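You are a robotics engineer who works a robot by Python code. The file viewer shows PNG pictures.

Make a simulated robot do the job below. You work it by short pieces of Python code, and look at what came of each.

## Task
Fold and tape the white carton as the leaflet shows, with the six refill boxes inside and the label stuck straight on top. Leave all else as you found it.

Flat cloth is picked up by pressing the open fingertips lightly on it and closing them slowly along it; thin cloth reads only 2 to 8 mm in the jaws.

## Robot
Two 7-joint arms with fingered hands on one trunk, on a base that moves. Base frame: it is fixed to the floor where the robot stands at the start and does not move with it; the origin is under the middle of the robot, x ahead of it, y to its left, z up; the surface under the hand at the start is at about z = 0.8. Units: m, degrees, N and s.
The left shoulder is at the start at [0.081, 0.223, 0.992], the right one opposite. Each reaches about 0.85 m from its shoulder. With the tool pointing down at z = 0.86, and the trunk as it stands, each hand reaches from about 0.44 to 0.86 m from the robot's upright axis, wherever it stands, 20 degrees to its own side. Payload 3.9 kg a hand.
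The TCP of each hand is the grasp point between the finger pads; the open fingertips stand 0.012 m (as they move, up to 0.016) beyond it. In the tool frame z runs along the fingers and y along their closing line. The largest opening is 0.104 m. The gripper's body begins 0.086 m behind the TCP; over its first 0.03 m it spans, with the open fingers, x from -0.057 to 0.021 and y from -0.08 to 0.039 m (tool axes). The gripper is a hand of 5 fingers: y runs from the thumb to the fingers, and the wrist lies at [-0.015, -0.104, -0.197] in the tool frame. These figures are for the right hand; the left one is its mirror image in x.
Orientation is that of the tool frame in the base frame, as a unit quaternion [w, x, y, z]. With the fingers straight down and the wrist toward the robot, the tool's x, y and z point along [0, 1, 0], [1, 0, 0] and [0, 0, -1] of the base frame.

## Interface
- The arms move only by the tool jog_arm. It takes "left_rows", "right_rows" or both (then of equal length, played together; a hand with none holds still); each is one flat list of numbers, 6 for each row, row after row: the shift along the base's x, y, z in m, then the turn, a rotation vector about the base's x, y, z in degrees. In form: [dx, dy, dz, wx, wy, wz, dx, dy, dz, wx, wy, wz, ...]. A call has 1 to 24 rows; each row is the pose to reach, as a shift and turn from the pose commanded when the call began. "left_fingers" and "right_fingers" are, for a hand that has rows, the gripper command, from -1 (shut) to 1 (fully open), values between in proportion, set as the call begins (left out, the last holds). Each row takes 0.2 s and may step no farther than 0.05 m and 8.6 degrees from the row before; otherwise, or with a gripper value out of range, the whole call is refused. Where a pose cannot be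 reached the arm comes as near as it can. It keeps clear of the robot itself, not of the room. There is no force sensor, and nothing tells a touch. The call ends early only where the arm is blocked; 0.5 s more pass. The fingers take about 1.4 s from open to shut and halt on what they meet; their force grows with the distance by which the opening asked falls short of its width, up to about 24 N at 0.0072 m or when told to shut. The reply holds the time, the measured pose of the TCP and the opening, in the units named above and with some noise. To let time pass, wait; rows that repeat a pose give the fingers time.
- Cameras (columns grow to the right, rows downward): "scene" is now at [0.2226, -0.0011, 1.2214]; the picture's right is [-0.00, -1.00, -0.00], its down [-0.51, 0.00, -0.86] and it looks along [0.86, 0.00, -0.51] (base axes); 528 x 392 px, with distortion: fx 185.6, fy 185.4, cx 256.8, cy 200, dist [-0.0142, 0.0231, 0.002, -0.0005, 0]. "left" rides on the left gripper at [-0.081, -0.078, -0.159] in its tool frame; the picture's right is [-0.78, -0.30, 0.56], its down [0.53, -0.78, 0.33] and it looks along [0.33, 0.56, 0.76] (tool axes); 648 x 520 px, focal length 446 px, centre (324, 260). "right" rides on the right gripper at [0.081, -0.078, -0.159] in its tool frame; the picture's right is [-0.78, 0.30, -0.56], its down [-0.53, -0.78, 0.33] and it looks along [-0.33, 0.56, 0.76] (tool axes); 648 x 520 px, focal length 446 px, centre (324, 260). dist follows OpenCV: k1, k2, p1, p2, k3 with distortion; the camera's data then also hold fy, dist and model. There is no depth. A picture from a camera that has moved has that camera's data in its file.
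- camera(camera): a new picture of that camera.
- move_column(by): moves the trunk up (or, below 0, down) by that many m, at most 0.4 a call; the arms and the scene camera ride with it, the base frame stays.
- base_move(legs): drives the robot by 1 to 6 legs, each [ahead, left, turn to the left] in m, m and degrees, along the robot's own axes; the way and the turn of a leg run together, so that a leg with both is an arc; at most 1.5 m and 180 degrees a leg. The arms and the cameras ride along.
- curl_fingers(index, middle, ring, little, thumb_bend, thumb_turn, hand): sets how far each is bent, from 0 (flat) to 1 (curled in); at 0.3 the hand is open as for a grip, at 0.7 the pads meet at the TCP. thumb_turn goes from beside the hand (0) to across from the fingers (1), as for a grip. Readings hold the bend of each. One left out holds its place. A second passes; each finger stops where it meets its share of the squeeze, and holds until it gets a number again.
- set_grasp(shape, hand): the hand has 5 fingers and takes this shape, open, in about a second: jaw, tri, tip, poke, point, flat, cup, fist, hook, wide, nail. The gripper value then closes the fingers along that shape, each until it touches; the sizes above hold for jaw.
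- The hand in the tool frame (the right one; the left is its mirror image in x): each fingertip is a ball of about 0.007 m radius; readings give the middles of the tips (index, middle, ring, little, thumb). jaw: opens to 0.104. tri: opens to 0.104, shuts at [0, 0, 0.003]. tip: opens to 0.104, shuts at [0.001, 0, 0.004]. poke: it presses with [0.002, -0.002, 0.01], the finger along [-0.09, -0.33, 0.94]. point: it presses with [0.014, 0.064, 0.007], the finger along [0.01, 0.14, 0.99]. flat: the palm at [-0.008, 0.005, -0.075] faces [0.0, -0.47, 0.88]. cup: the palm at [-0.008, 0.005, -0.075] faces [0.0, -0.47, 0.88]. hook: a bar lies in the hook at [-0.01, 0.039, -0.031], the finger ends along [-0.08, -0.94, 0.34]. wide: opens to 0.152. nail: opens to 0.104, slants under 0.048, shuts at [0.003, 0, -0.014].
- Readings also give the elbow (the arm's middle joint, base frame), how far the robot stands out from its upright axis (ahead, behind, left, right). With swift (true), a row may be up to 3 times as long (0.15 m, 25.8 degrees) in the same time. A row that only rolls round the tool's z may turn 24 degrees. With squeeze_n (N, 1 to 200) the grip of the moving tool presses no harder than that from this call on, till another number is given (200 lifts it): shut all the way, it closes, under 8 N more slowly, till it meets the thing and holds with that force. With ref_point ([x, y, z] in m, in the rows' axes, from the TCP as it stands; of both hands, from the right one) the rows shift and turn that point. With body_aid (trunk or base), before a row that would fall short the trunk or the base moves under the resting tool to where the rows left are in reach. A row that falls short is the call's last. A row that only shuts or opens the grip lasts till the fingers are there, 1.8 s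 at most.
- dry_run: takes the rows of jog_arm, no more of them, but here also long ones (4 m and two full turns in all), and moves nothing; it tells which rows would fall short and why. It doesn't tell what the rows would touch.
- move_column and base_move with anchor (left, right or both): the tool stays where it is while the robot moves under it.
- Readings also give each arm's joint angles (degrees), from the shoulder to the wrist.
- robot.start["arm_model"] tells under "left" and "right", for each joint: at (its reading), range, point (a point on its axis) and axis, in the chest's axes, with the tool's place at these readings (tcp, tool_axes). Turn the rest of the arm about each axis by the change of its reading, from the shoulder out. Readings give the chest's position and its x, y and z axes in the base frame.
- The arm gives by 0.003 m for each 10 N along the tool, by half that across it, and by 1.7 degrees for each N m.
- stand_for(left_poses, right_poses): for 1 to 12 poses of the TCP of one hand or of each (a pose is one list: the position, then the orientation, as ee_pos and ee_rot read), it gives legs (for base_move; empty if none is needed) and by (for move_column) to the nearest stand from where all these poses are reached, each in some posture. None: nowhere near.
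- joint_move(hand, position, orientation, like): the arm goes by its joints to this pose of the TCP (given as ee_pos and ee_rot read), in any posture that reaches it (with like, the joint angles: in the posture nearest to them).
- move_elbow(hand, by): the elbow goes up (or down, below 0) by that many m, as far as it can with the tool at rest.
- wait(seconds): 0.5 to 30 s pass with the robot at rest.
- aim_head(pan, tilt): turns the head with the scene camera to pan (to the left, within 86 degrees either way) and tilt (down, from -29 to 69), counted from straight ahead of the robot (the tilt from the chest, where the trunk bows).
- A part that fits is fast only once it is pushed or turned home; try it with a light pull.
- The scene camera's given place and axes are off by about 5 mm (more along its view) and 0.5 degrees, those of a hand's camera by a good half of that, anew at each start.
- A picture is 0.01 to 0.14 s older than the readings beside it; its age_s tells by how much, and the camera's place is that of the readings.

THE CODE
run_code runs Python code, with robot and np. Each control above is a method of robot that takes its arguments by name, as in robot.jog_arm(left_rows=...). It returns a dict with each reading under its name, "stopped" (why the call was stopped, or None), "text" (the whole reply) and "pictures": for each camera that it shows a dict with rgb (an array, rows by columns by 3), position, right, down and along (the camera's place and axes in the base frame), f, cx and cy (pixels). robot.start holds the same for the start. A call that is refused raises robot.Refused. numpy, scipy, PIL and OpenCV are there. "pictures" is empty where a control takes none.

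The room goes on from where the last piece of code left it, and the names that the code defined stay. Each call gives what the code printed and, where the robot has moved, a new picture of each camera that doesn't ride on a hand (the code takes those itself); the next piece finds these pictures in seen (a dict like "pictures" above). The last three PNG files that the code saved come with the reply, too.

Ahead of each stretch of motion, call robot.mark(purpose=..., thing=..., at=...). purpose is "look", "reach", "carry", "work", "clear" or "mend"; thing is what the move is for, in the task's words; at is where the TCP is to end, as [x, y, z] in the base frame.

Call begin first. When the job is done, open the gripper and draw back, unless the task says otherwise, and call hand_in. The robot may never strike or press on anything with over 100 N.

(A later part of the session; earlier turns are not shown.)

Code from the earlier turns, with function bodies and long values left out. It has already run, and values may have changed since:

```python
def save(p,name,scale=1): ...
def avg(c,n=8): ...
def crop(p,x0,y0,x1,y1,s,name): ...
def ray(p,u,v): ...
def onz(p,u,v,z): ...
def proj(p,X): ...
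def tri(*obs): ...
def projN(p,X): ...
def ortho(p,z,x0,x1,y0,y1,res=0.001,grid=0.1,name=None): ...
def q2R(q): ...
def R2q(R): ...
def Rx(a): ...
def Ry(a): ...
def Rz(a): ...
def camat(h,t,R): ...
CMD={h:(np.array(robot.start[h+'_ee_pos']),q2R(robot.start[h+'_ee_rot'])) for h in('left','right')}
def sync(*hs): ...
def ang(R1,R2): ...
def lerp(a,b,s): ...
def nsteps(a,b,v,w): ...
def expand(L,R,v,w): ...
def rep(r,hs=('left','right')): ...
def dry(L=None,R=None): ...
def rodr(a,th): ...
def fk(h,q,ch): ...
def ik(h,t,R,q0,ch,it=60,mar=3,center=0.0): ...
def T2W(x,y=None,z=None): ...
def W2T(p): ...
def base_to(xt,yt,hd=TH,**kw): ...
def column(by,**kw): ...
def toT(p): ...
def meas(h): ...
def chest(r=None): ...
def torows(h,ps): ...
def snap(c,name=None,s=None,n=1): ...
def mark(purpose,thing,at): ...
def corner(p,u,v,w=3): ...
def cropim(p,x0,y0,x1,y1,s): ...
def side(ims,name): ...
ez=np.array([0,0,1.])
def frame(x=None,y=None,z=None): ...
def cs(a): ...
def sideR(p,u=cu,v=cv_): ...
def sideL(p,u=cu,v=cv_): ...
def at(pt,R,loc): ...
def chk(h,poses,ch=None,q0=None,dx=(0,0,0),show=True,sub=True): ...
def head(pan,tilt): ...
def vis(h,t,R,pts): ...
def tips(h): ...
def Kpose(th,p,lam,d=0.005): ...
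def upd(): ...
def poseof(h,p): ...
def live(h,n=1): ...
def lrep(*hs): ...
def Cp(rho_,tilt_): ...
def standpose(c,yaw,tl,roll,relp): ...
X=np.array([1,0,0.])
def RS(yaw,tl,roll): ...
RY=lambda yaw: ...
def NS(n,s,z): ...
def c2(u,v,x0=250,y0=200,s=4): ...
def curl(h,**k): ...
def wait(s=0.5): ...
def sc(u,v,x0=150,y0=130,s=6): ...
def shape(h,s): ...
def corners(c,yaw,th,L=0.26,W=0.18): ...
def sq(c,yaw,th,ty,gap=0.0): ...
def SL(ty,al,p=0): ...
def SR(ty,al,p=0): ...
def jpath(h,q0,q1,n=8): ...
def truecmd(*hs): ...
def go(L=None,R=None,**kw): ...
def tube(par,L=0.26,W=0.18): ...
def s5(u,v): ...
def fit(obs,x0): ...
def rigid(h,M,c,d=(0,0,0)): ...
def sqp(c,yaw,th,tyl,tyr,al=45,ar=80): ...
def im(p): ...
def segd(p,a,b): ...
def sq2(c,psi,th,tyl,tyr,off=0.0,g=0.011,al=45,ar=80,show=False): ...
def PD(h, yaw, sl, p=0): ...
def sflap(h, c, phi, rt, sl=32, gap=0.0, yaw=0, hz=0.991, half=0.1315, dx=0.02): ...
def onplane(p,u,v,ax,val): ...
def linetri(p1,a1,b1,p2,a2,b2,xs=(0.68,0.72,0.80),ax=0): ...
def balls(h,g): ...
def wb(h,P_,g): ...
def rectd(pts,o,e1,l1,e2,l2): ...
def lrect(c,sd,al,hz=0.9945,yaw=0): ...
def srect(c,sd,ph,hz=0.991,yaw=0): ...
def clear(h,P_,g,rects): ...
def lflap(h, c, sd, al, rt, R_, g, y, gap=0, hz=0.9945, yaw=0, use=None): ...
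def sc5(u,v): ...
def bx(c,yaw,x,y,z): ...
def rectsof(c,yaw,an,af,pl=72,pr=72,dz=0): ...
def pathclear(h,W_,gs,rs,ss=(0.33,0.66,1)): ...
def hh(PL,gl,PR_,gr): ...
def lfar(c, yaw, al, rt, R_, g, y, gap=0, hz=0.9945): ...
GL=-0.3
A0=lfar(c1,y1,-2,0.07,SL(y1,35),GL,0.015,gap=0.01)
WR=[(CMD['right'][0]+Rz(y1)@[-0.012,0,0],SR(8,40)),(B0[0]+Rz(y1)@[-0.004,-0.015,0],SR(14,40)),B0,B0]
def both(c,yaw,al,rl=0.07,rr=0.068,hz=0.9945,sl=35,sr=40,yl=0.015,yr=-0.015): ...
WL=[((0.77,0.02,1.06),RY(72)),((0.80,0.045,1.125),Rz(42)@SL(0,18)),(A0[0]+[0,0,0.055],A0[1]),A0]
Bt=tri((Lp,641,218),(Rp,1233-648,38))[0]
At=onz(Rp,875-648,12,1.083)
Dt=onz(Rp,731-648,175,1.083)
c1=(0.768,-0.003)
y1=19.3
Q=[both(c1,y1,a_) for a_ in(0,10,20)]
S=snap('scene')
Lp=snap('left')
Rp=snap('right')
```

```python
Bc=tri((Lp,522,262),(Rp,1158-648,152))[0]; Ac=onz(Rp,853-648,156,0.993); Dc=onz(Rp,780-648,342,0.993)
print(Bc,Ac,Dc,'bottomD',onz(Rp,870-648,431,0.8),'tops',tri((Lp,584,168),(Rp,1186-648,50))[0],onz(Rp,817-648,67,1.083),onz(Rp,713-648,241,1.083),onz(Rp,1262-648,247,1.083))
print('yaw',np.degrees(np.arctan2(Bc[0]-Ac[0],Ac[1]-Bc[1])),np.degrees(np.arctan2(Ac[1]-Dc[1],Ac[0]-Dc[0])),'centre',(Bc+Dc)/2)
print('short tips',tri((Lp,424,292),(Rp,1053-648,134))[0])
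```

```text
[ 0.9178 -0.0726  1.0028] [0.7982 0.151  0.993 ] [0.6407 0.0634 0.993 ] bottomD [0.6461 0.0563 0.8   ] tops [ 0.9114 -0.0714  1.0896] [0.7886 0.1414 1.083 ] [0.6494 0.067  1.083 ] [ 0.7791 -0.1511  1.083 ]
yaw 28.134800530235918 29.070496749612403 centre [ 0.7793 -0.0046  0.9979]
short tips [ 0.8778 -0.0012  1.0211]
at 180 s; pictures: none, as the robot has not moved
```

```python
cc=np.array([0.779,-0.004,1.0]); nb=Rz(29)@X
def mv(P_,M,c,d): return (c+M@(P_[0]-c)+np.array(d),M@P_[1])
eL=(CMD['left'][0]+nb*0.007-ez*0.003,CMD['left'][1]); eR=(CMD['right'][0]-nb*0.005-ez*0.003,CMD['right'][1])
ks=[(-3,(-0.008,0,0)),(-12,(-0.024,0.002,0)),(-26,(-0.042,0.004,0))]
TL=[mv(eL,Rz(a_),cc,d_) for a_,d_ in ks]; TR=[mv(eR,Rz(a_),cc,d_) for a_,d_ in ks]
r=dry(L=TL,R=TR)
if 'every row' in r['text']:
    mark('mend','white carton',TR[-1][0])
    go(L=TL,R=TR,v=0.009,w=3)
    lrep('left','right')
    S=snap('scene'); Lp=snap('left'); Rp=snap('right')
    side([im(Lp),im(Rp)],'H.png')
    side([cropim(S,140,100,350,270,5)],'S.png')
```

```text
every row is in reach
left fingertips at the last pose, as now bent (base frame): [[0.791, -0.231, 1.065], [0.796, -0.218, 1.055], [0.8, -0.203, 1.049], [0.807, -0.185, 1.051], [0.739, -0.202, 1.063]]
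right fingertips at the last pose, as now bent (base frame): [[0.601, -0.185, 1.065], [0.59, -0.196, 1.055], [0.59, -0.212, 1.046], [0.585, -0.229, 1.046], [0.576, -0.18, 1.062]]
t 182.6
 left: pos [0.8024 0.0315 1.0682] err [9.6 7.4 2.7]mm 1.6deg w=0.0359 q=[103.9, 40.6, -98.5, 92.1, -91.0, 40.0, -118.0]
 right: pos [ 0.6129 -0.0065  1.064 ] err [-3.3 -1.2 -0.4]mm 1.8deg w=0.0113 q=[54.2, 17.4, -45.0, 135.6, -148.2, 103.2, -84.8]
 live left [0.8012 0.0325 1.0669] err [8.5 8.4 1.4] 1.49 bend [0.55, 0.56, 0.56, 0.56, 0.56, 1.0] 
   tips [[0.827, 0.0228, 1.0679], [0.8271, 0.0376, 1.057], [0.7746, 0.0331, 1.0645]]
 live right [ 0.6137 -0.0053  1.0649] err [-2.5  0.   0.5] 1.76 bend [0.66, 0.68, 0.66, 0.66, 0.65, 1.0] 
   tips [[0.6269, -0.0001, 1.0656], [0.6228, -0.0128, 1.0549], [0.6017, -0.0008, 1.0627]]
at 183 s; pictures: scene, H.png, S.png
```

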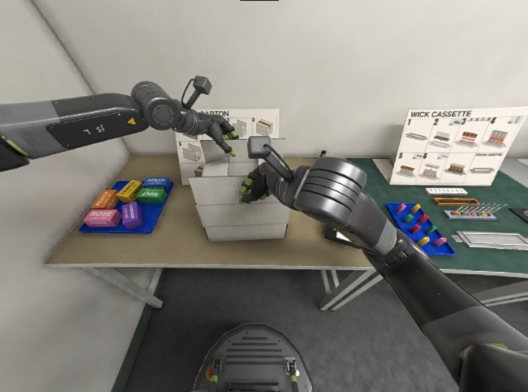

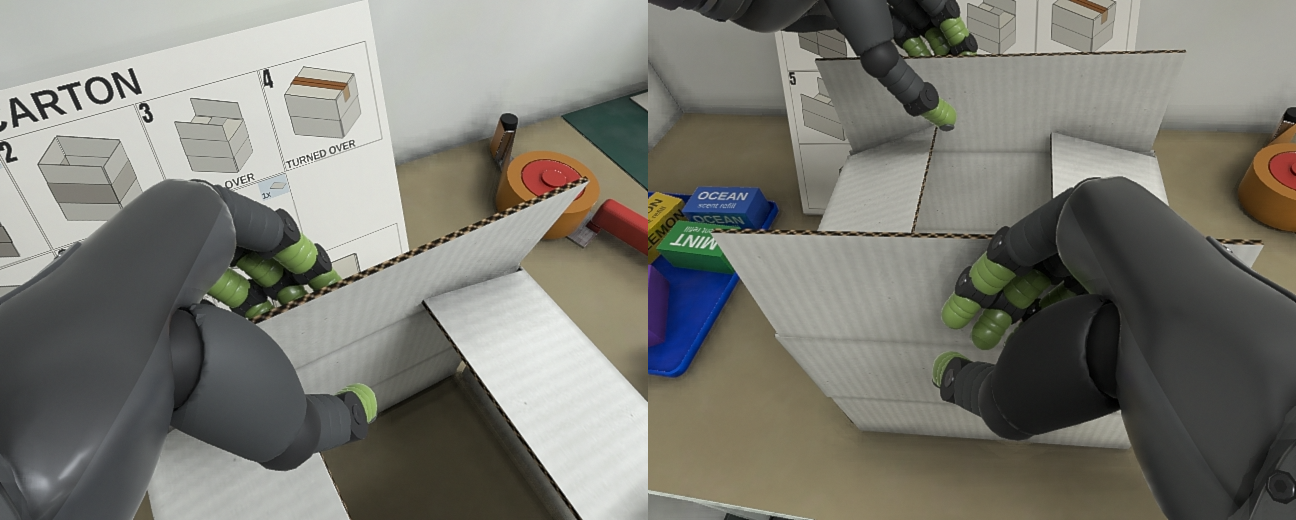

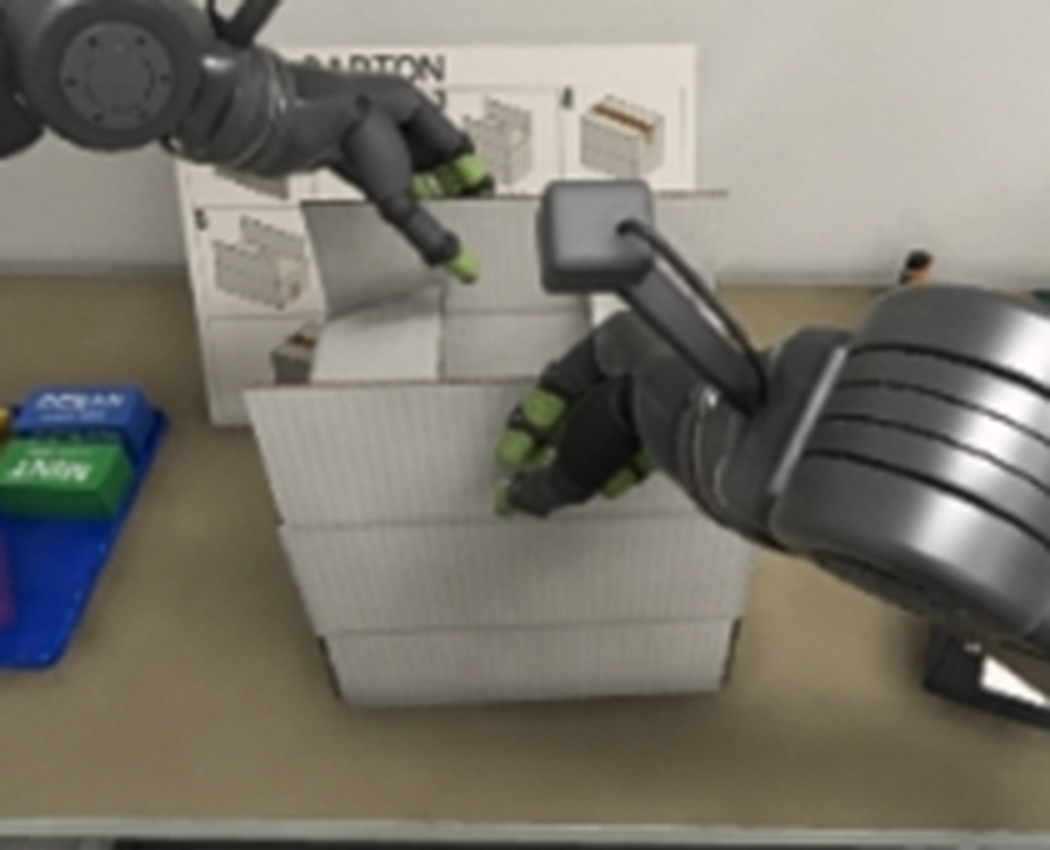

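```python
Bc=tri((Lp,522,270),(Rp,1156-648,152))[0]; Ac=onz(Rp,852-648,155,0.993); Dc=onz(Rp,776-648,335,0.993)
print(Bc,Ac,Dc,'yaw',np.degrees(np.arctan2(Bc[0]-Ac[0],Ac[1]-Bc[1])),np.degrees(np.arctan2(Ac[1]-Dc[1],Ac[0]-Dc[0])),'centre',(Bc+Dc)/2)
c1=(0.735,0.003); y1=3
nb=Rz(y1)@X
WL=[(CMD['left'][0]+nb*0.028+[0,0.006,0],CMD['left'][1]),((0.822,0.035,1.125),Rz(5)@SL(0,28)),((0.785,0.02,1.125),Rz(50)@SL(0,8)),(bx(c1,y1,0.045,0,1.05),RY(80+y1))]
WR=[(CMD['right'][0]-nb*0.014,CMD['right'][1]),((0.60,-0.06,1.115),SR(6,48)),((0.635,-0.165,1.105),SR(5,68)),(bx(c1,y1,-0.0915,-0.16,1.066),SR(y1,80))]
rs=rectsof(c1,y1,2,0)
pathclear('left',WL,[GL,GL,GL,0.4,1],rs); pathclear('right',WR,[-0.8,-0.8,-0.8,-0.4,-0.25],rs)
for a,b in zip(WL,WR): print(hh((np.array(a[0]),a[1]),0,(np.array(b[0]),b[1]),-0.5))
def pin(c,yaw,al,dep=0.023,r_=0.07,hz=0.9945,sl=80):
    M=Rz(yaw); return (bx(c,yaw,-0.0915,-0.127+dep,hz)+M@Ry(al)@[0,0,r_],M@Ry(al)@SR(0,sl))
_=dry(L=WL+[WL[-1]]*3,R=WR+[pin(c1,y1,a_) for a_ in(0,25,52)])
```

```text
[ 0.8315 -0.1189  0.9972] [0.8145 0.134  0.993 ] [0.6394 0.1269 0.993 ] yaw 3.8384673008746204 2.318438923332225 centre [0.7355 0.004  0.9951]
l 0 0.33 near:107(wrist) far:-8(itip) sl:22(rtip) sr:60(itip)
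l 0 0.66 near:112(wrist) far:1(itip) sl:26(rtip) sr:63(itip)
l 0 1 near:118(wrist) far:10(itip) sl:31(rtip) sr:67(itip)
l 1 0.33 near:130(tmcp) far:12(itip) sl:46(rtip) sr:82(itip)
l 1 0.66 near:134(tip_) far:14(rtip) sl:65(rtip) sr:98(ttip)
l 1 1 near:141(tip_) far:25(rtip) sl:84(rtip) sr:113(ttip)
l 2 0.33 near:127(tip_) far:19(rtip) sl:83(rtip) sr:107(ttip)
l 2 0.66 near:117(ttip) far:21(mtip) sl:85(mtip) sr:101(ttip)
l 2 1 near:107(ttip) far:28(itip) sl:88(mtip) sr:95(ttip)
l 3 0.33 near:104(ttip) far:7(itip) sl:65(mtip) sr:69(ttip)
l 3 0.66 near:101(lmcp) far:7(idip) sl:43(mtip) sr:45(ttip)
l 3 1 near:85(lmcp) far:16(ipip) sl:22(mtip) sr:23(ttip)
r 0 0.33 near:1(mpip) far:179(ipip) sl:58(itip) sr:33(ltip)
r 0 0.66 near:5(mpip) far:183(ipip) sl:60(itip) sr:36(ldip)
r 0 1 near:10(mpip) far:188(ipip) sl:62(itip) sr:39(ldip)
r 1 0.33 near:12(rpip) far:190(mpip) sl:85(itip) sr:48(rtip)
r 1 0.66 near:13(lpip) far:190(lpip) sl:108(mtip) sr:61(rtip)
r 1 1 near:21(ldip) far:188(lpip) sl:131(mtip) sr:79(rtip)
r 2 0.33 near:7(ldip) far:178(lpip) sl:153(mtip) sr:78(rtip)
r 2 0.66 near:5(rtip) far:171(rpip) sl:179(mtip) sr:80(ltip)
r 2 1 near:23(mtip) far:167(mdip) sl:209(mtip) sr:85(rtip)
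r 3 0.33 near:21(itip) far:159(mdip) sl:203(mtip) sr:72(rtip)
r 3 0.66 near:20(itip) far:152(idip) sl:198(mtip) sr:59(rtip)
r 3 1 near:25(itip) far:145(idip) sl:194(mtip) sr:46(rtip)
hands 143 (tip_,idip)
hands 163 (tip_,idip)
hands 164 (tip_,itip)
hands 137 (p4,itip)
every row is in reach
left fingertips at the last pose, as now bent (base frame): [[0.764, -0.205, 1.046], [0.747, -0.198, 1.046], [0.733, -0.191, 1.049], [0.72, -0.183, 1.062], [0.736, -0.25, 1.047]]
right fingertips at the last pose, as now bent (base frame): [[0.655, -0.304, 1.031], [0.64, -0.304, 1.022], [0.628, -0.307, 1.01], [0.617, -0.319, 1.001], [0.635, -0.301, 1.047]]
at 183 s; pictures: scene
```

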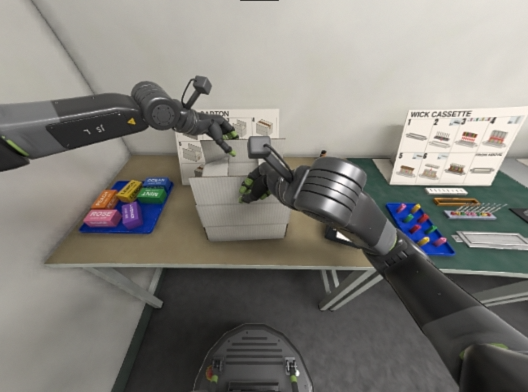

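```python
WL[2]=((0.778,0.015,1.122),Rz(60)@SL(0,5))
WR[1]=((0.598,-0.06,1.127),SR(6,48)); WR[2]=((0.633,-0.168,1.117),SR(5,68))
mark('mend','bottom flaps of the white carton',WL[-1][0])
go(L=WL[:2],R=WR[:2],v=[0.007,0.03],quiet=True)
go(L=WL[2:],R=WR[2:],lf=1,rf=-0.25,v=0.03)
lrep('left','right')
S=snap('scene'); Lp=snap('left'); Rp=snap('right')
side([im(Lp),im(Rp)],'H.png')
side([cropim(S,140,100,350,270,5)],'S.png')
```

```text
t 188.8
 left: pos [0.7817 0.0048 1.0498] err [ 1.8 -0.6 -0.2]mm 0.2deg w=0.0975 q=[107.4, -5.9, -106.0, 50.7, -94.1, 112.6, -48.2]
 right: pos [ 0.653  -0.1622  1.0651] err [ 1.  -0.6 -0.9]mm 0.4deg w=0.0381 q=[14.7, 43.7, -6.4, 121.9, -90.2, 45.1, -127.8]
 live left [0.7815 0.0045 1.047 ] err [ 1.5 -0.9 -3. ] 0.42 bend [0.32, 0.3, 0.3, 0.34, 0.33, 0.97] 
   tips [[0.794, 0.0587, 1.0434], [0.7779, 0.0645, 1.0431], [0.7741, -0.0546, 1.0447]]
 live right [ 0.6524 -0.1597  1.0664] err [0.4 1.9 0.4] 0.26 bend [0.55, 0.55, 0.55, 0.55, 0.55, 1.0] 
   tips [[0.6779, -0.1539, 1.072], [0.678, -0.1565, 1.0552], [0.6244, -0.1587, 1.0665]]
at 191 s; pictures: scene, H.png, S.png
```

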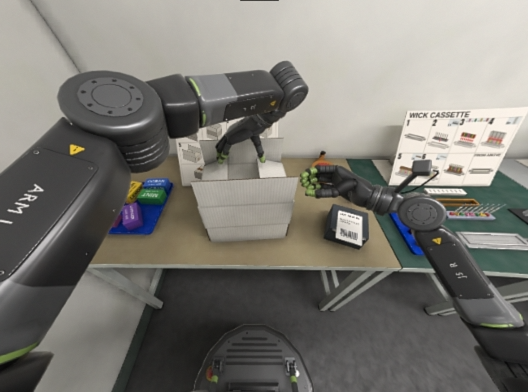

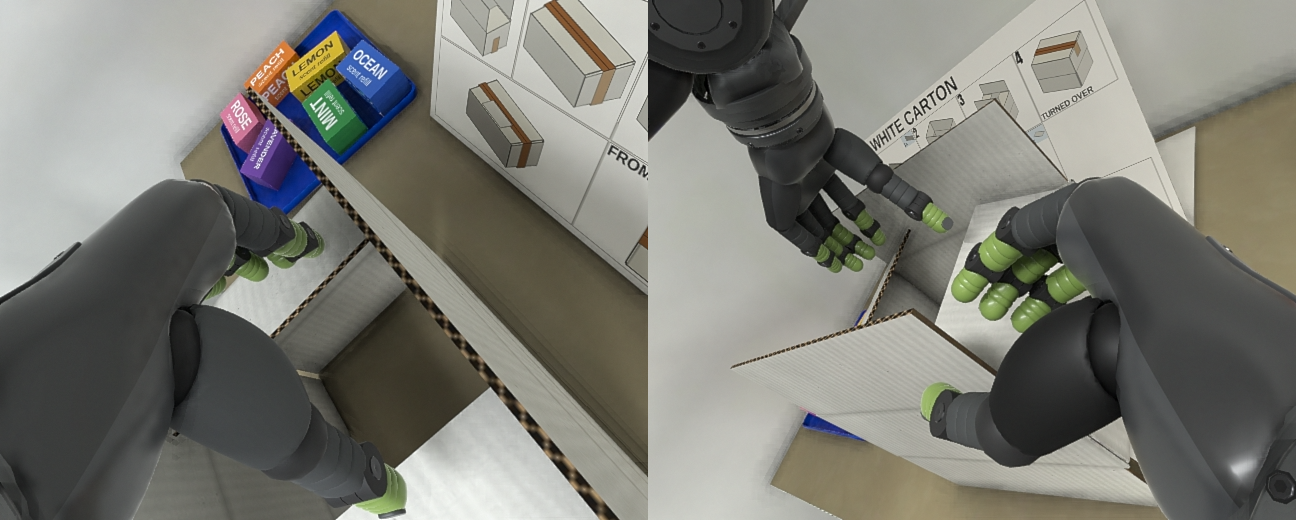

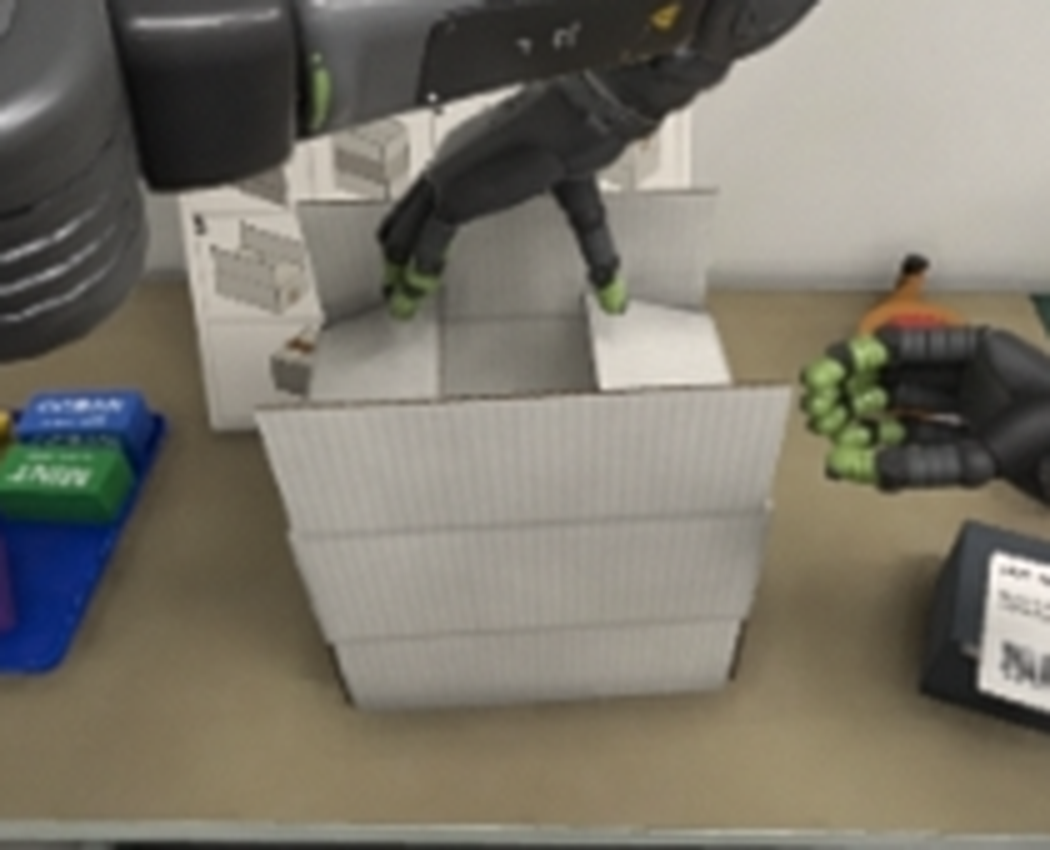

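```python
Ct=onz(Rp,912-648,311,1.0825); Dt=onz(Rp,733-648,366,1.0825); Bt=onz(Rp,995-648,99,1.0825)
print(Ct,Dt,Bt,tri((Rp,264,311),(S,*sc5(790,386))), onz(S,*sc5(790,386),1.0825),onz(S,*sc5(257,408),1.0825))
print('R short far tip',onz(Rp,977-648,207,1.015),'L short far tip',tri((Lp,366,243),(Rp,909-648,231)))
print('R tip edge',onz(Lp,490,388,1.015),onz(Lp,400,463,1.015),'L tip edge',onz(Lp,366,243,1.02),onz(Lp,272,335,1.02))
```

```text
[ 0.6614 -0.1342  1.0825] [0.6392 0.1104 1.0825] [ 0.8403 -0.1128  1.0825] (array([ 0.6613, -0.1352,  1.0836]), [0.0006, 0.0006]) [ 0.6636 -0.1357  1.0825] [0.6472 0.1234 1.0825]
R short far tip [ 0.8237 -0.036   1.015 ] L short far tip (array([0.8139, 0.0488, 1.0257]), [0.0001, 0.0001])
R tip edge [ 0.8216 -0.0386  1.015 ] [ 0.7718 -0.0437  1.015 ] L tip edge [0.8126 0.0531 1.02  ] [0.7398 0.046  1.02  ]
at 191 s; pictures: none, as the robot has not moved
```

```python
c1=(0.741,-0.001); y1=4.6
p0=pin(c1,y1,0); hp=(np.array([0.783,0.0055,0.991]),RY(85))
mark('reach','near long bottom flap of the white carton',p0[0])
go(L=[((0.783,0.0055,1.036),RY(85))],R=[p0],v=0.014,quiet=True)
mark('work','short bottom flaps of the white carton',hp[0])
go(L=[None,None,None,hp],R=[p0]*4,rf=-1,v=0.012)
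lrep('left','right')
S=snap('scene'); Lp=snap('left'); Rp=snap('right')
side([im(Lp),im(Rp)],'H.png')
```

```text
t 197.0
 left: pos [0.7845 0.0055 0.9917] err [1.5 0.  0.7]mm 0.4deg w=0.1022 q=[100.6, -6.5, -105.6, 48.8, -97.9, 110.6, -45.0]
 right: pos [ 0.659  -0.1129  1.0652] err [ 0.8 -0.9  0.7]mm 0.2deg w=0.0 q=[20.7, 38.6, -14.8, 121.7, -99.2, 44.4, -122.2]
 live left [0.784  0.0064 0.9897] err [ 1.   0.9 -1.3] 0.31 bend [0.3, 0.3, 0.3, 0.34, 0.31, 0.97] 
   tips [[0.7952, 0.0637, 0.9862], [0.7779, 0.0662, 0.9857], [0.7784, -0.0518, 0.9883]]
 live right [ 0.6583 -0.1123  1.0663] err [ 0.2 -0.3  1.8] 0.34 bend [0.7, 0.71, 0.71, 0.72, 0.68, 1.0] 
   tips [[0.6605, -0.1063, 1.0723], [0.6618, -0.1106, 1.0539], [0.6496, -0.111, 1.0656]]
at 197 s; pictures: scene, H.png
```

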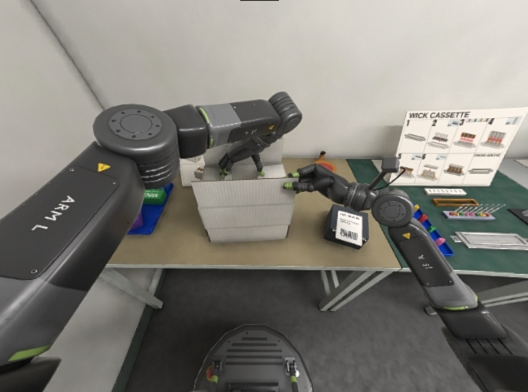

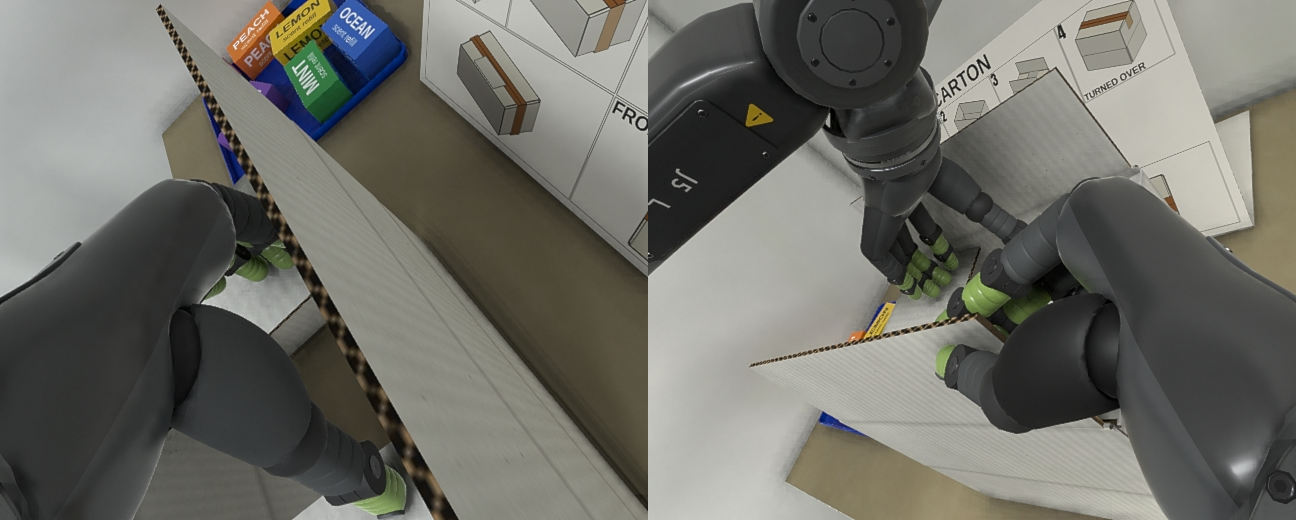

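```python
RL=[pin(c1,y1,a_,r_=0.069) for a_ in(10,20,30,41,52)]
mark('work','near long bottom flap of the white carton',RL[-1][0])
go(R=RL,v=0.01,w=4)
lrep('left','right')
S=snap('scene'); Lp=snap('left'); Rp=snap('right')
side([im(Lp),im(Rp)],'H.png')
side([cropim(S,140,100,350,270,5)],'S.png')
```

```text
t 200.5
 right: pos [ 0.7108 -0.108   1.0369] err [-1.5 -0.4 -0.1]mm 0.7deg w=0.0 q=[45.2, 35.3, -27.5, 99.2, -90.9, 75.9, -85.5]
 live left [0.7837 0.0046 0.9917] err [ 0.7 -0.9  0.7] 0.37 bend [0.3, 0.3, 0.3, 0.33, 0.38, 0.97] 
   tips [[0.7948, 0.0619, 0.9883], [0.7774, 0.0644, 0.9877], [0.7789, -0.0505, 0.9901]]
 live right [ 0.7139 -0.1073  1.0366] err [ 1.6  0.3 -0.4] 0.95 bend [0.71, 0.71, 0.71, 0.71, 0.67, 1.0] 
   tips [[0.7197, -0.102, 1.0404], [0.7071, -0.106, 1.0274], [0.7065, -0.1049, 1.0456]]
at 203 s; pictures: scene, H.png, S.png
```

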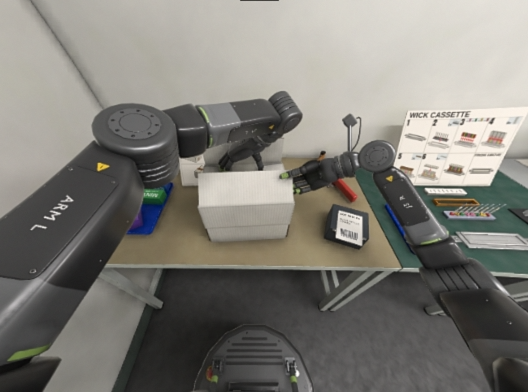

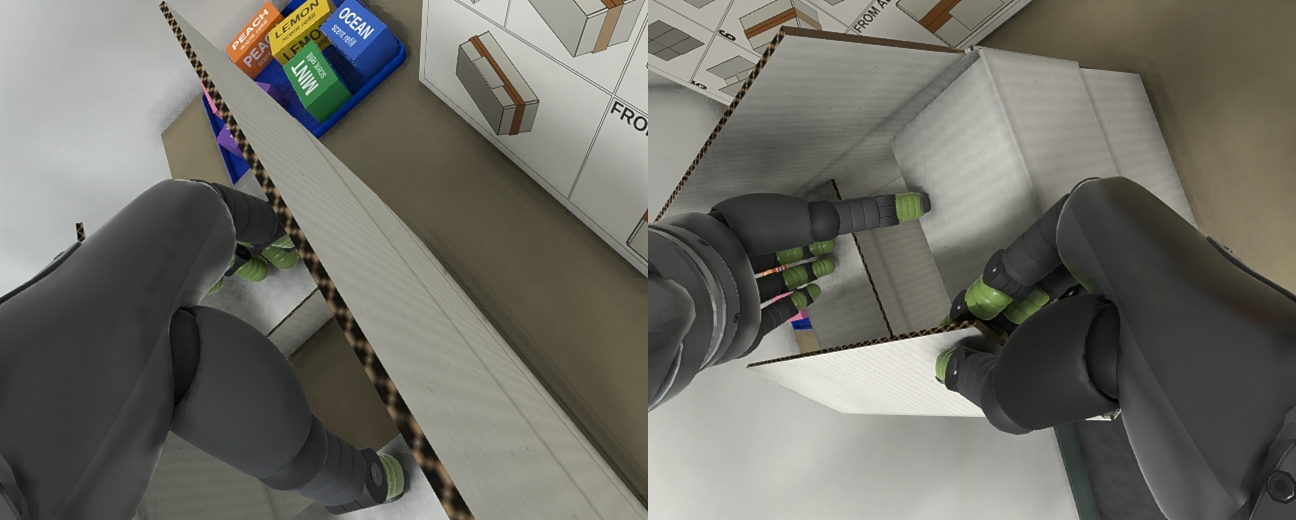

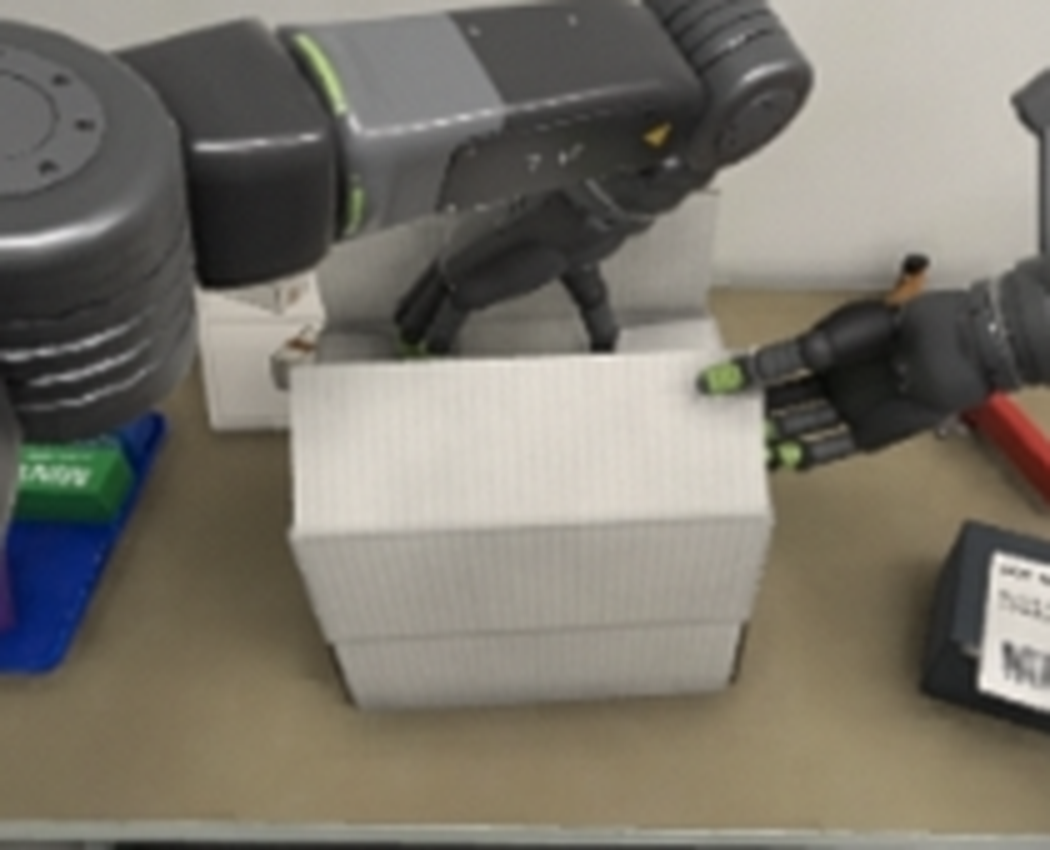

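```python
print('far top R',onz(Rp,783-648,29,1.0825),'B crease',onz(Rp,972-648,50,0.993),'near tip L',tri((Rp,748-648,366),(Lp,80,224)))
def lfar(c,yaw,al,rt,R_,g,y,gap=0,hz=0.9945):
    rc=lrect(c,1,al,hz,yaw); co,si=cs(al); n=Rz(yaw)@[co,0,si]; B,nm=balls('left',g)
    t=rc[0]+rc[1]*(0.127+y)+rc[3]*rt-R_@B[0,:3]
    p=t+B[[0,4,8,12],:3]@R_.T
    return (t+n*(0.0085+gap-((p-rc[0])@n).min()),R_)
c1=(0.739,0.001); RH=SL(y1,12)
A0=lfar(c1,y1,0,0.075,RH,1,-0.045,gap=0.012)
WL=[((0.78,0.003,1.07),RY(82)),((0.78,-0.015,1.112),Rz(45)@SL(0,6)),(A0[0]+[0,0,0.04],RH),A0]
rs=rectsof(c1,y1,50,0,88,88)
pathclear('left',WL,[1]*5,rs)
F1=[lfar(c1,y1,a_,r_,RH,1,-0.045) for a_,r_ in((0,0.075),(14,0.074),(28,0.073),(40,0.072))]
for p,a_ in zip(F1,(0,14,28,40)): print((Rz(-y1)@(p[0]-[*c1,0.9945])).round(3),clear('left',p,1,rectsof(c1,y1,50,a_,88,88)),hh(p,1,CMD['right'],-1))
_=dry(L=WL+F1)
```

```text
far top R [ 0.838  -0.1169  1.0825] B crease [ 0.8383 -0.1203  0.993 ] near tip L (array([0.7068, 0.115 , 1.0514]), [0.0005, 0.0005])
l 0 0.33 near:24(lpip) far:16(ipip) sl:11(mtip) sr:13(ttip)
l 0 0.66 near:29(ltip) far:16(ipip) sl:37(mtip) sr:39(ttip)
l 0 1 near:44(ltip) far:19(idip) sl:64(mtip) sr:66(ttip)
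l 1 0.33 near:42(ttip) far:12(itip) sl:77(mtip) sr:80(ttip)
l 1 0.66 near:45(ttip) far:8(itip) sl:90(mtip) sr:94(ttip)
l 1 1 near:53(ttip) far:19(itip) sl:105(mtip) sr:108(ttip)
l 2 0.33 near:52(ttip) far:15(mtip) sl:106(rtip) sr:108(ttip)
l 2 0.66 near:52(ttip) far:17(rtip) sl:110(rtip) sr:107(ttip)
l 2 1 near:52(ttip) far:22(mtip) sl:118(rtip) sr:106(mtip)
l 3 0.33 near:40(ttip) far:14(mtip) sl:106(rtip) sr:93(mtip)
l 3 0.66 near:28(ttip) far:12(mtip) sl:95(rtip) sr:80(ttip)
l 3 1 near:16(ttip) far:12(itip) sl:84(rtip) sr:67(ttip)
[ 0.041 -0.039  0.077] near:10(ttip) far:0(itip) sl:82(rtip) sr:65(mtip) hands 58 (ttip,itip)
[ 0.024 -0.039  0.076] near:13(ttip) far:0(mtip) sl:80(rtip) sr:63(mtip) hands 55 (ttip,ttip)
[ 0.008 -0.039  0.071] near:19(ttip) far:-0(mtip) sl:77(rtip) sr:58(mtip) hands 55 (ttip,ttip)
[-0.005 -0.039  0.064] near:22(ttip) far:0(mtip) sl:71(rtip) sr:52(mtip) hands 56 (ttip,ttip)
every row is in reach
left fingertips at the last pose, as now bent (base frame): [[0.748, -0.273, 1.057], [0.754, -0.258, 1.053], [0.757, -0.242, 1.053], [0.758, -0.223, 1.067], [0.639, -0.244, 1.057]]
at 205 s; pictures: scene
```

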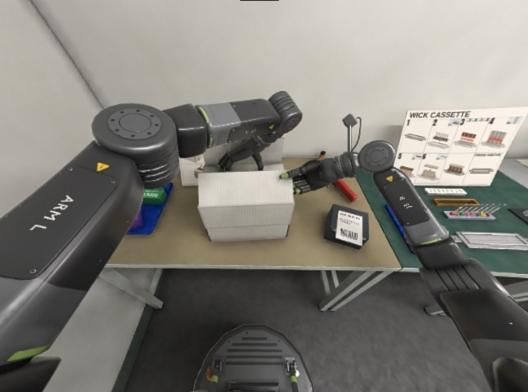

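```python
WL[1]=((0.778,-0.015,1.118),Rz(45)@SL(0,6))
mark('reach','far long bottom flap of the white carton',A0[0])
go(L=WL,v=[0.025,0.03,0.03,0.02],quiet=True)
mark('work','far long bottom flap of the white carton',F1[-1][0])
go(L=F1,v=0.011)
lrep('left','right')
S=snap('scene'); Lp=snap('left'); Rp=snap('right')
side([im(Lp),im(Rp)],'H.png')
side([cropim(S,140,100,350,270,5)],'S.png')
```

```text
t 211.8
 left: pos [ 0.7401 -0.0386  1.0623] err [ 3.  -0.8  3.6]mm 0.7deg w=0.099 q=[109.6, 22.9, -97.8, 101.2, -111.8, 72.0, -87.1]
 live left [ 0.7394 -0.0371  1.0611] err [2.3 0.7 2.5] 0.57 bend [0.3, 0.29, 0.29, 0.31, 0.34, 0.97] 
   tips [[0.7983, -0.0396, 1.06], [0.7992, -0.0216, 1.0559], [0.6805, -0.0429, 1.0588]]
 live right [ 0.7118 -0.1051  1.0345] err [-0.6  2.5 -2.4] 0.59 bend [0.7, 0.71, 0.71, 0.72, 0.68, 1.0] 
   tips [[0.7184, -0.0994, 1.0365], [0.7038, -0.1042, 1.0242], [0.7063, -0.1037, 1.0405]]
at 212 s; pictures: scene, H.png, S.png
```

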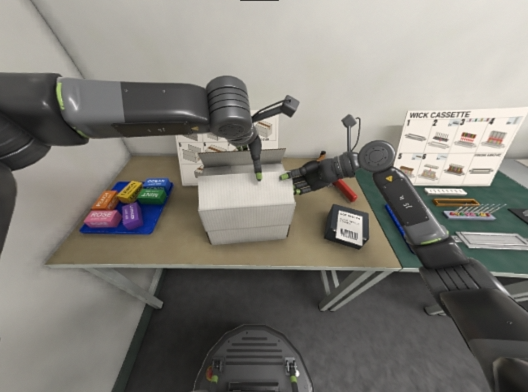

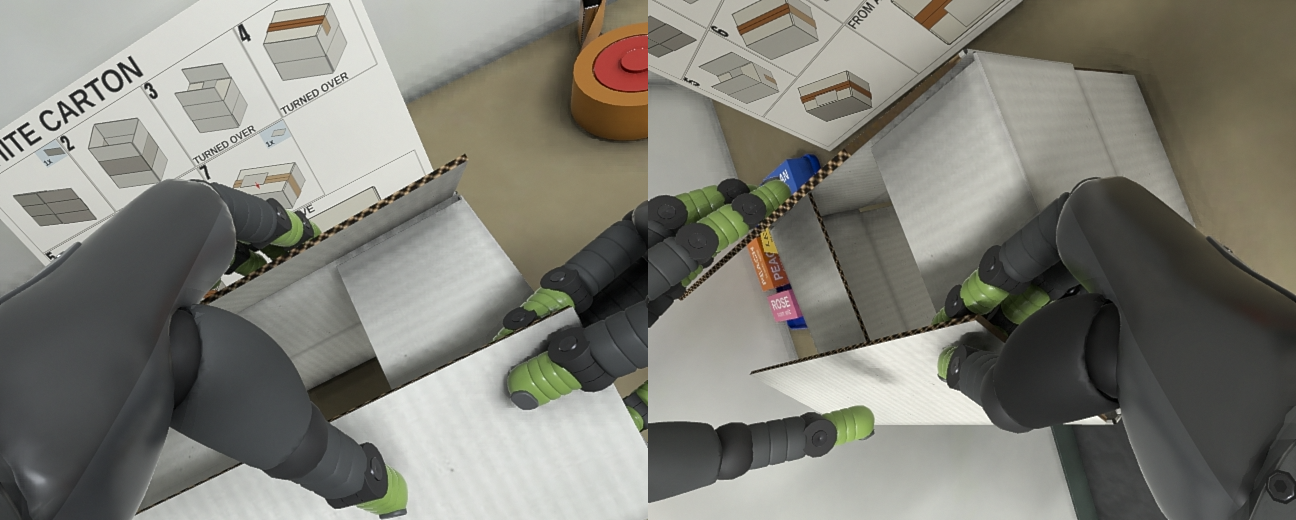

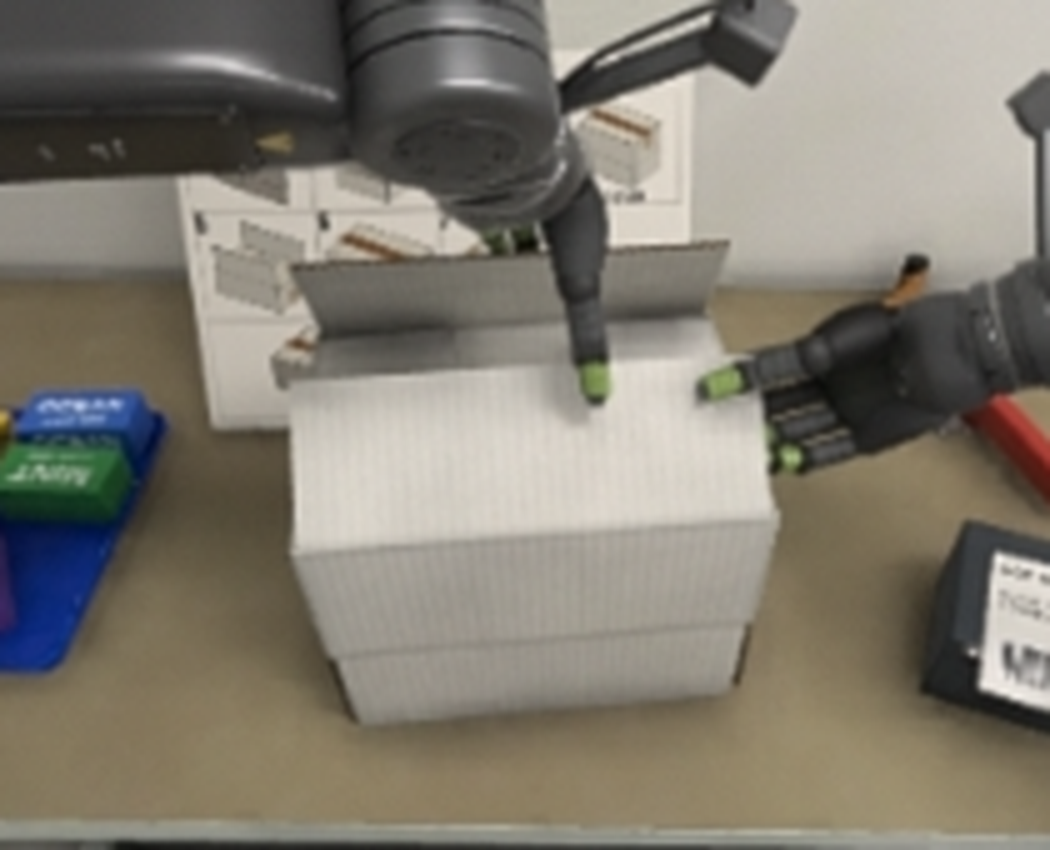

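```python
ft=tri((Lp,466,157),(Rp,848-648,152))[0]; Bc=tri((Lp,461,195),(Rp,967-648,53))[0]; nt=tri((Lp,572,307),(Rp,972-648,318))[0]
print(ft,Bc,nt,'nearL',onz(Rp,751-648,373,nt[2]),'farL',onz(Rp,683-648,297,ft[2]))
print('D,C crease',onz(S,*sc5(291,553),0.993),onz(S,*sc5(778,514),0.993),'bottom',onz(S,*sc5(360,724),0.8),onz(S,*sc5(733,692),0.8))
print('R short tip',tri((Lp,335,263),(Rp,872-648,150))[0])
```

```text
[ 0.7932 -0.1199  1.0735] [ 0.831  -0.1209  0.9967] [ 0.7249 -0.1302  1.0497] nearL [0.6989 0.1136 1.0497] farL [0.7668 0.1197 1.0735]
D,C crease [0.6291 0.125  0.993 ] [ 0.6577 -0.1415  0.993 ] bottom [0.6316 0.1232 0.8   ] [ 0.6575 -0.1389  0.8   ]
R short tip [ 0.8177 -0.0332  0.9965]
at 212 s; pictures: none, as the robot has not moved
```

```python
c1=(0.729,-0.001); y1=6.2; RH=SL(y1,12)
L1=lfar(c1,y1,37,0.072,RH,0.65,-0.042); L2=lfar(c1,y1,49,0.072,RH,0.3,-0.042)
loc=lambda p:(Rz(-y1)@(p[0]-[*c1,0.9945])).round(4)
print(loc(CMD['left']),loc(L1),loc(L2),clear('left',L2,0.3,rectsof(c1,y1,53,49,88,88)))
mark('work','long bottom flaps of the white carton',L2[0])
go(L=[L1,L2],lf=0.3,v=0.005,quiet=True)
tz=CMD['right'][1][:,2]
out=(CMD['right'][0]+Rz(y1)@[0,-0.05,0.003],CMD['right'][1])
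mark('clear','near long bottom flap of the white carton',out[0])
go(R=[None,out],rf=-0.72,v=0.015)
lrep('left')
S=snap('scene'); Lp=snap('left'); Rp=snap('right')
side([im(Lp),im(Rp)],'H.png')
side([cropim(S,140,100,350,270,5)],'S.png')
```

```text
[ 0.004  -0.0374  0.0642] [ 0.0072 -0.0348  0.0691] [ 0.0042 -0.0344  0.063 ] near:4(ttip) far:-0(mtip) sl:65(rtip) sr:46(mtip)
t 215.4
 right: pos [ 0.718  -0.1564  1.0394] err [ 0.3  1.  -0.6]mm 0.4deg w=0.0156 q=[45.1, 39.7, -24.3, 95.7, -85.7, 79.1, -90.6]
 live left [ 0.7384 -0.0326  1.0586] err [1.5 2.2 1.1] 0.3 bend [0.44, 0.44, 0.44, 0.44, 0.45, 0.99] 
   tips [[0.7802, -0.0341, 1.0561], [0.7771, -0.0183, 1.0523], [0.6966, -0.0376, 1.0565]]
at 215 s; pictures: scene, H.png, S.png
```

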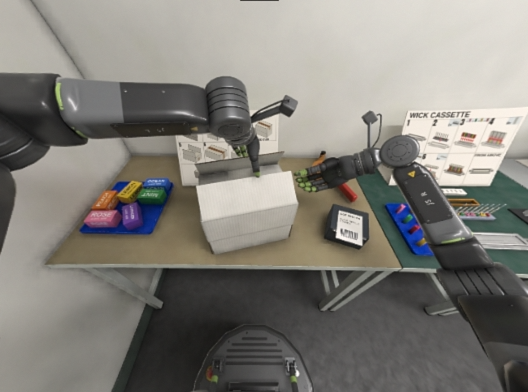

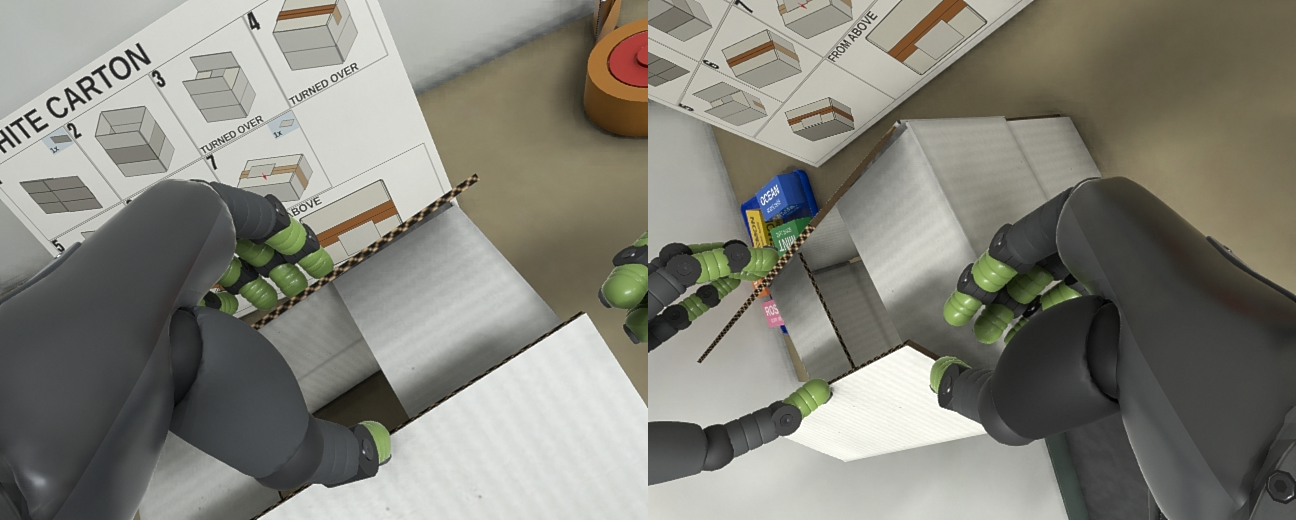

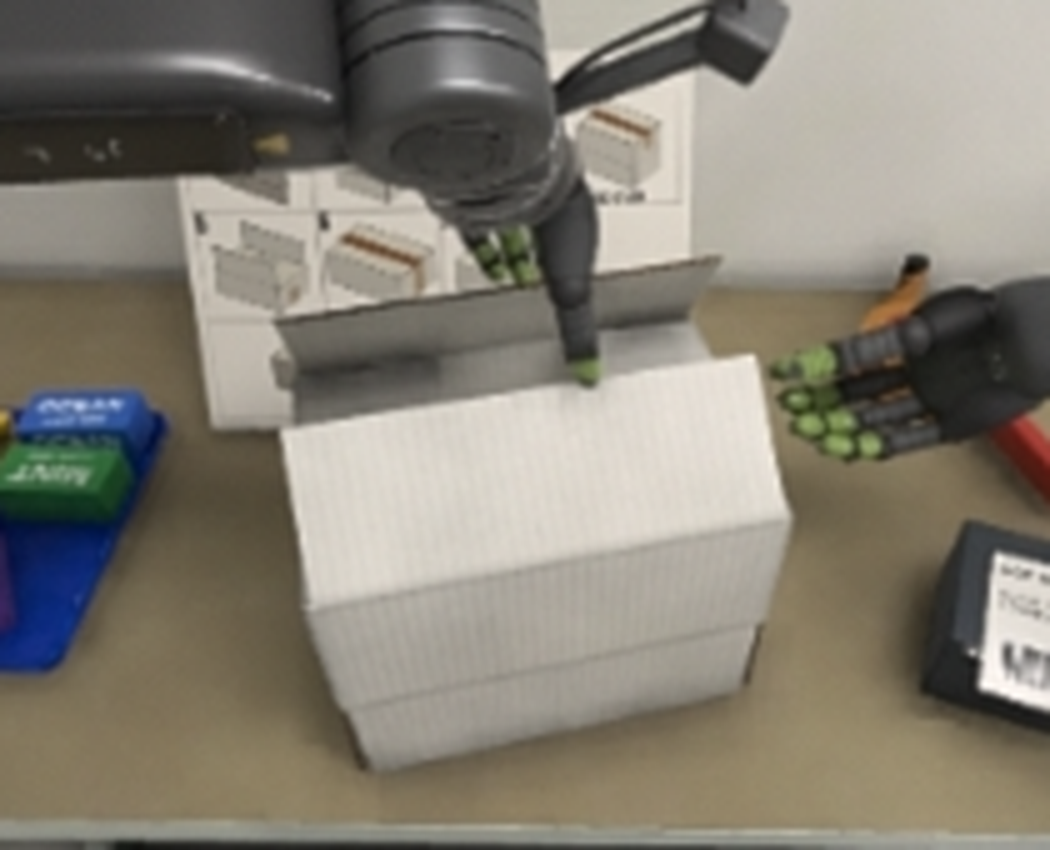

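```python
ft=tri((Lp,476,176),(Rp,814-648,221))[0]; Bc=tri((Lp,455,203),(Rp,899-648,124))[0]; nt=tri((Lp,584,314),(Rp,908-648,342))[0]
print('far tip',ft,'B',Bc,'near tip',nt,'farL',onz(Rp,699-648,361,ft[2]),'near edge2',onz(Lp,255,519,nt[2]))
print('D,C crease',onz(S,*sc5(305,610),0.993),onz(S,*sc5(791,511),0.993),'bottom',onz(S,*sc5(372,771),0.8),onz(S,*sc5(745,686),0.8))
print(tips('left').round(4))
side([cropim(Lp,300,360,460,500,4),cropim(Rp,110,330,270,470,4)],'H.png')
```

```text
far tip [ 0.7861 -0.1147  1.0664] B [ 0.8281 -0.1087  0.994 ] near tip [ 0.7211 -0.1289  1.0484] farL [0.7208 0.1372 1.0664] near edge2 [0.6818 0.0184 1.0484]
D,C crease [0.5915 0.1098 0.993 ] [ 0.6598 -0.1491  0.993 ] bottom [0.5966 0.1095 0.8   ] [ 0.6623 -0.148   0.8   ]
[[ 0.782  -0.0363  1.0579]
 [ 0.779  -0.0205  1.0542]
 [ 0.7782 -0.0043  1.0542]
 [ 0.7769  0.0134  1.0641]
 [ 0.6984 -0.0398  1.0581]]
at 215 s; pictures: H.png
```

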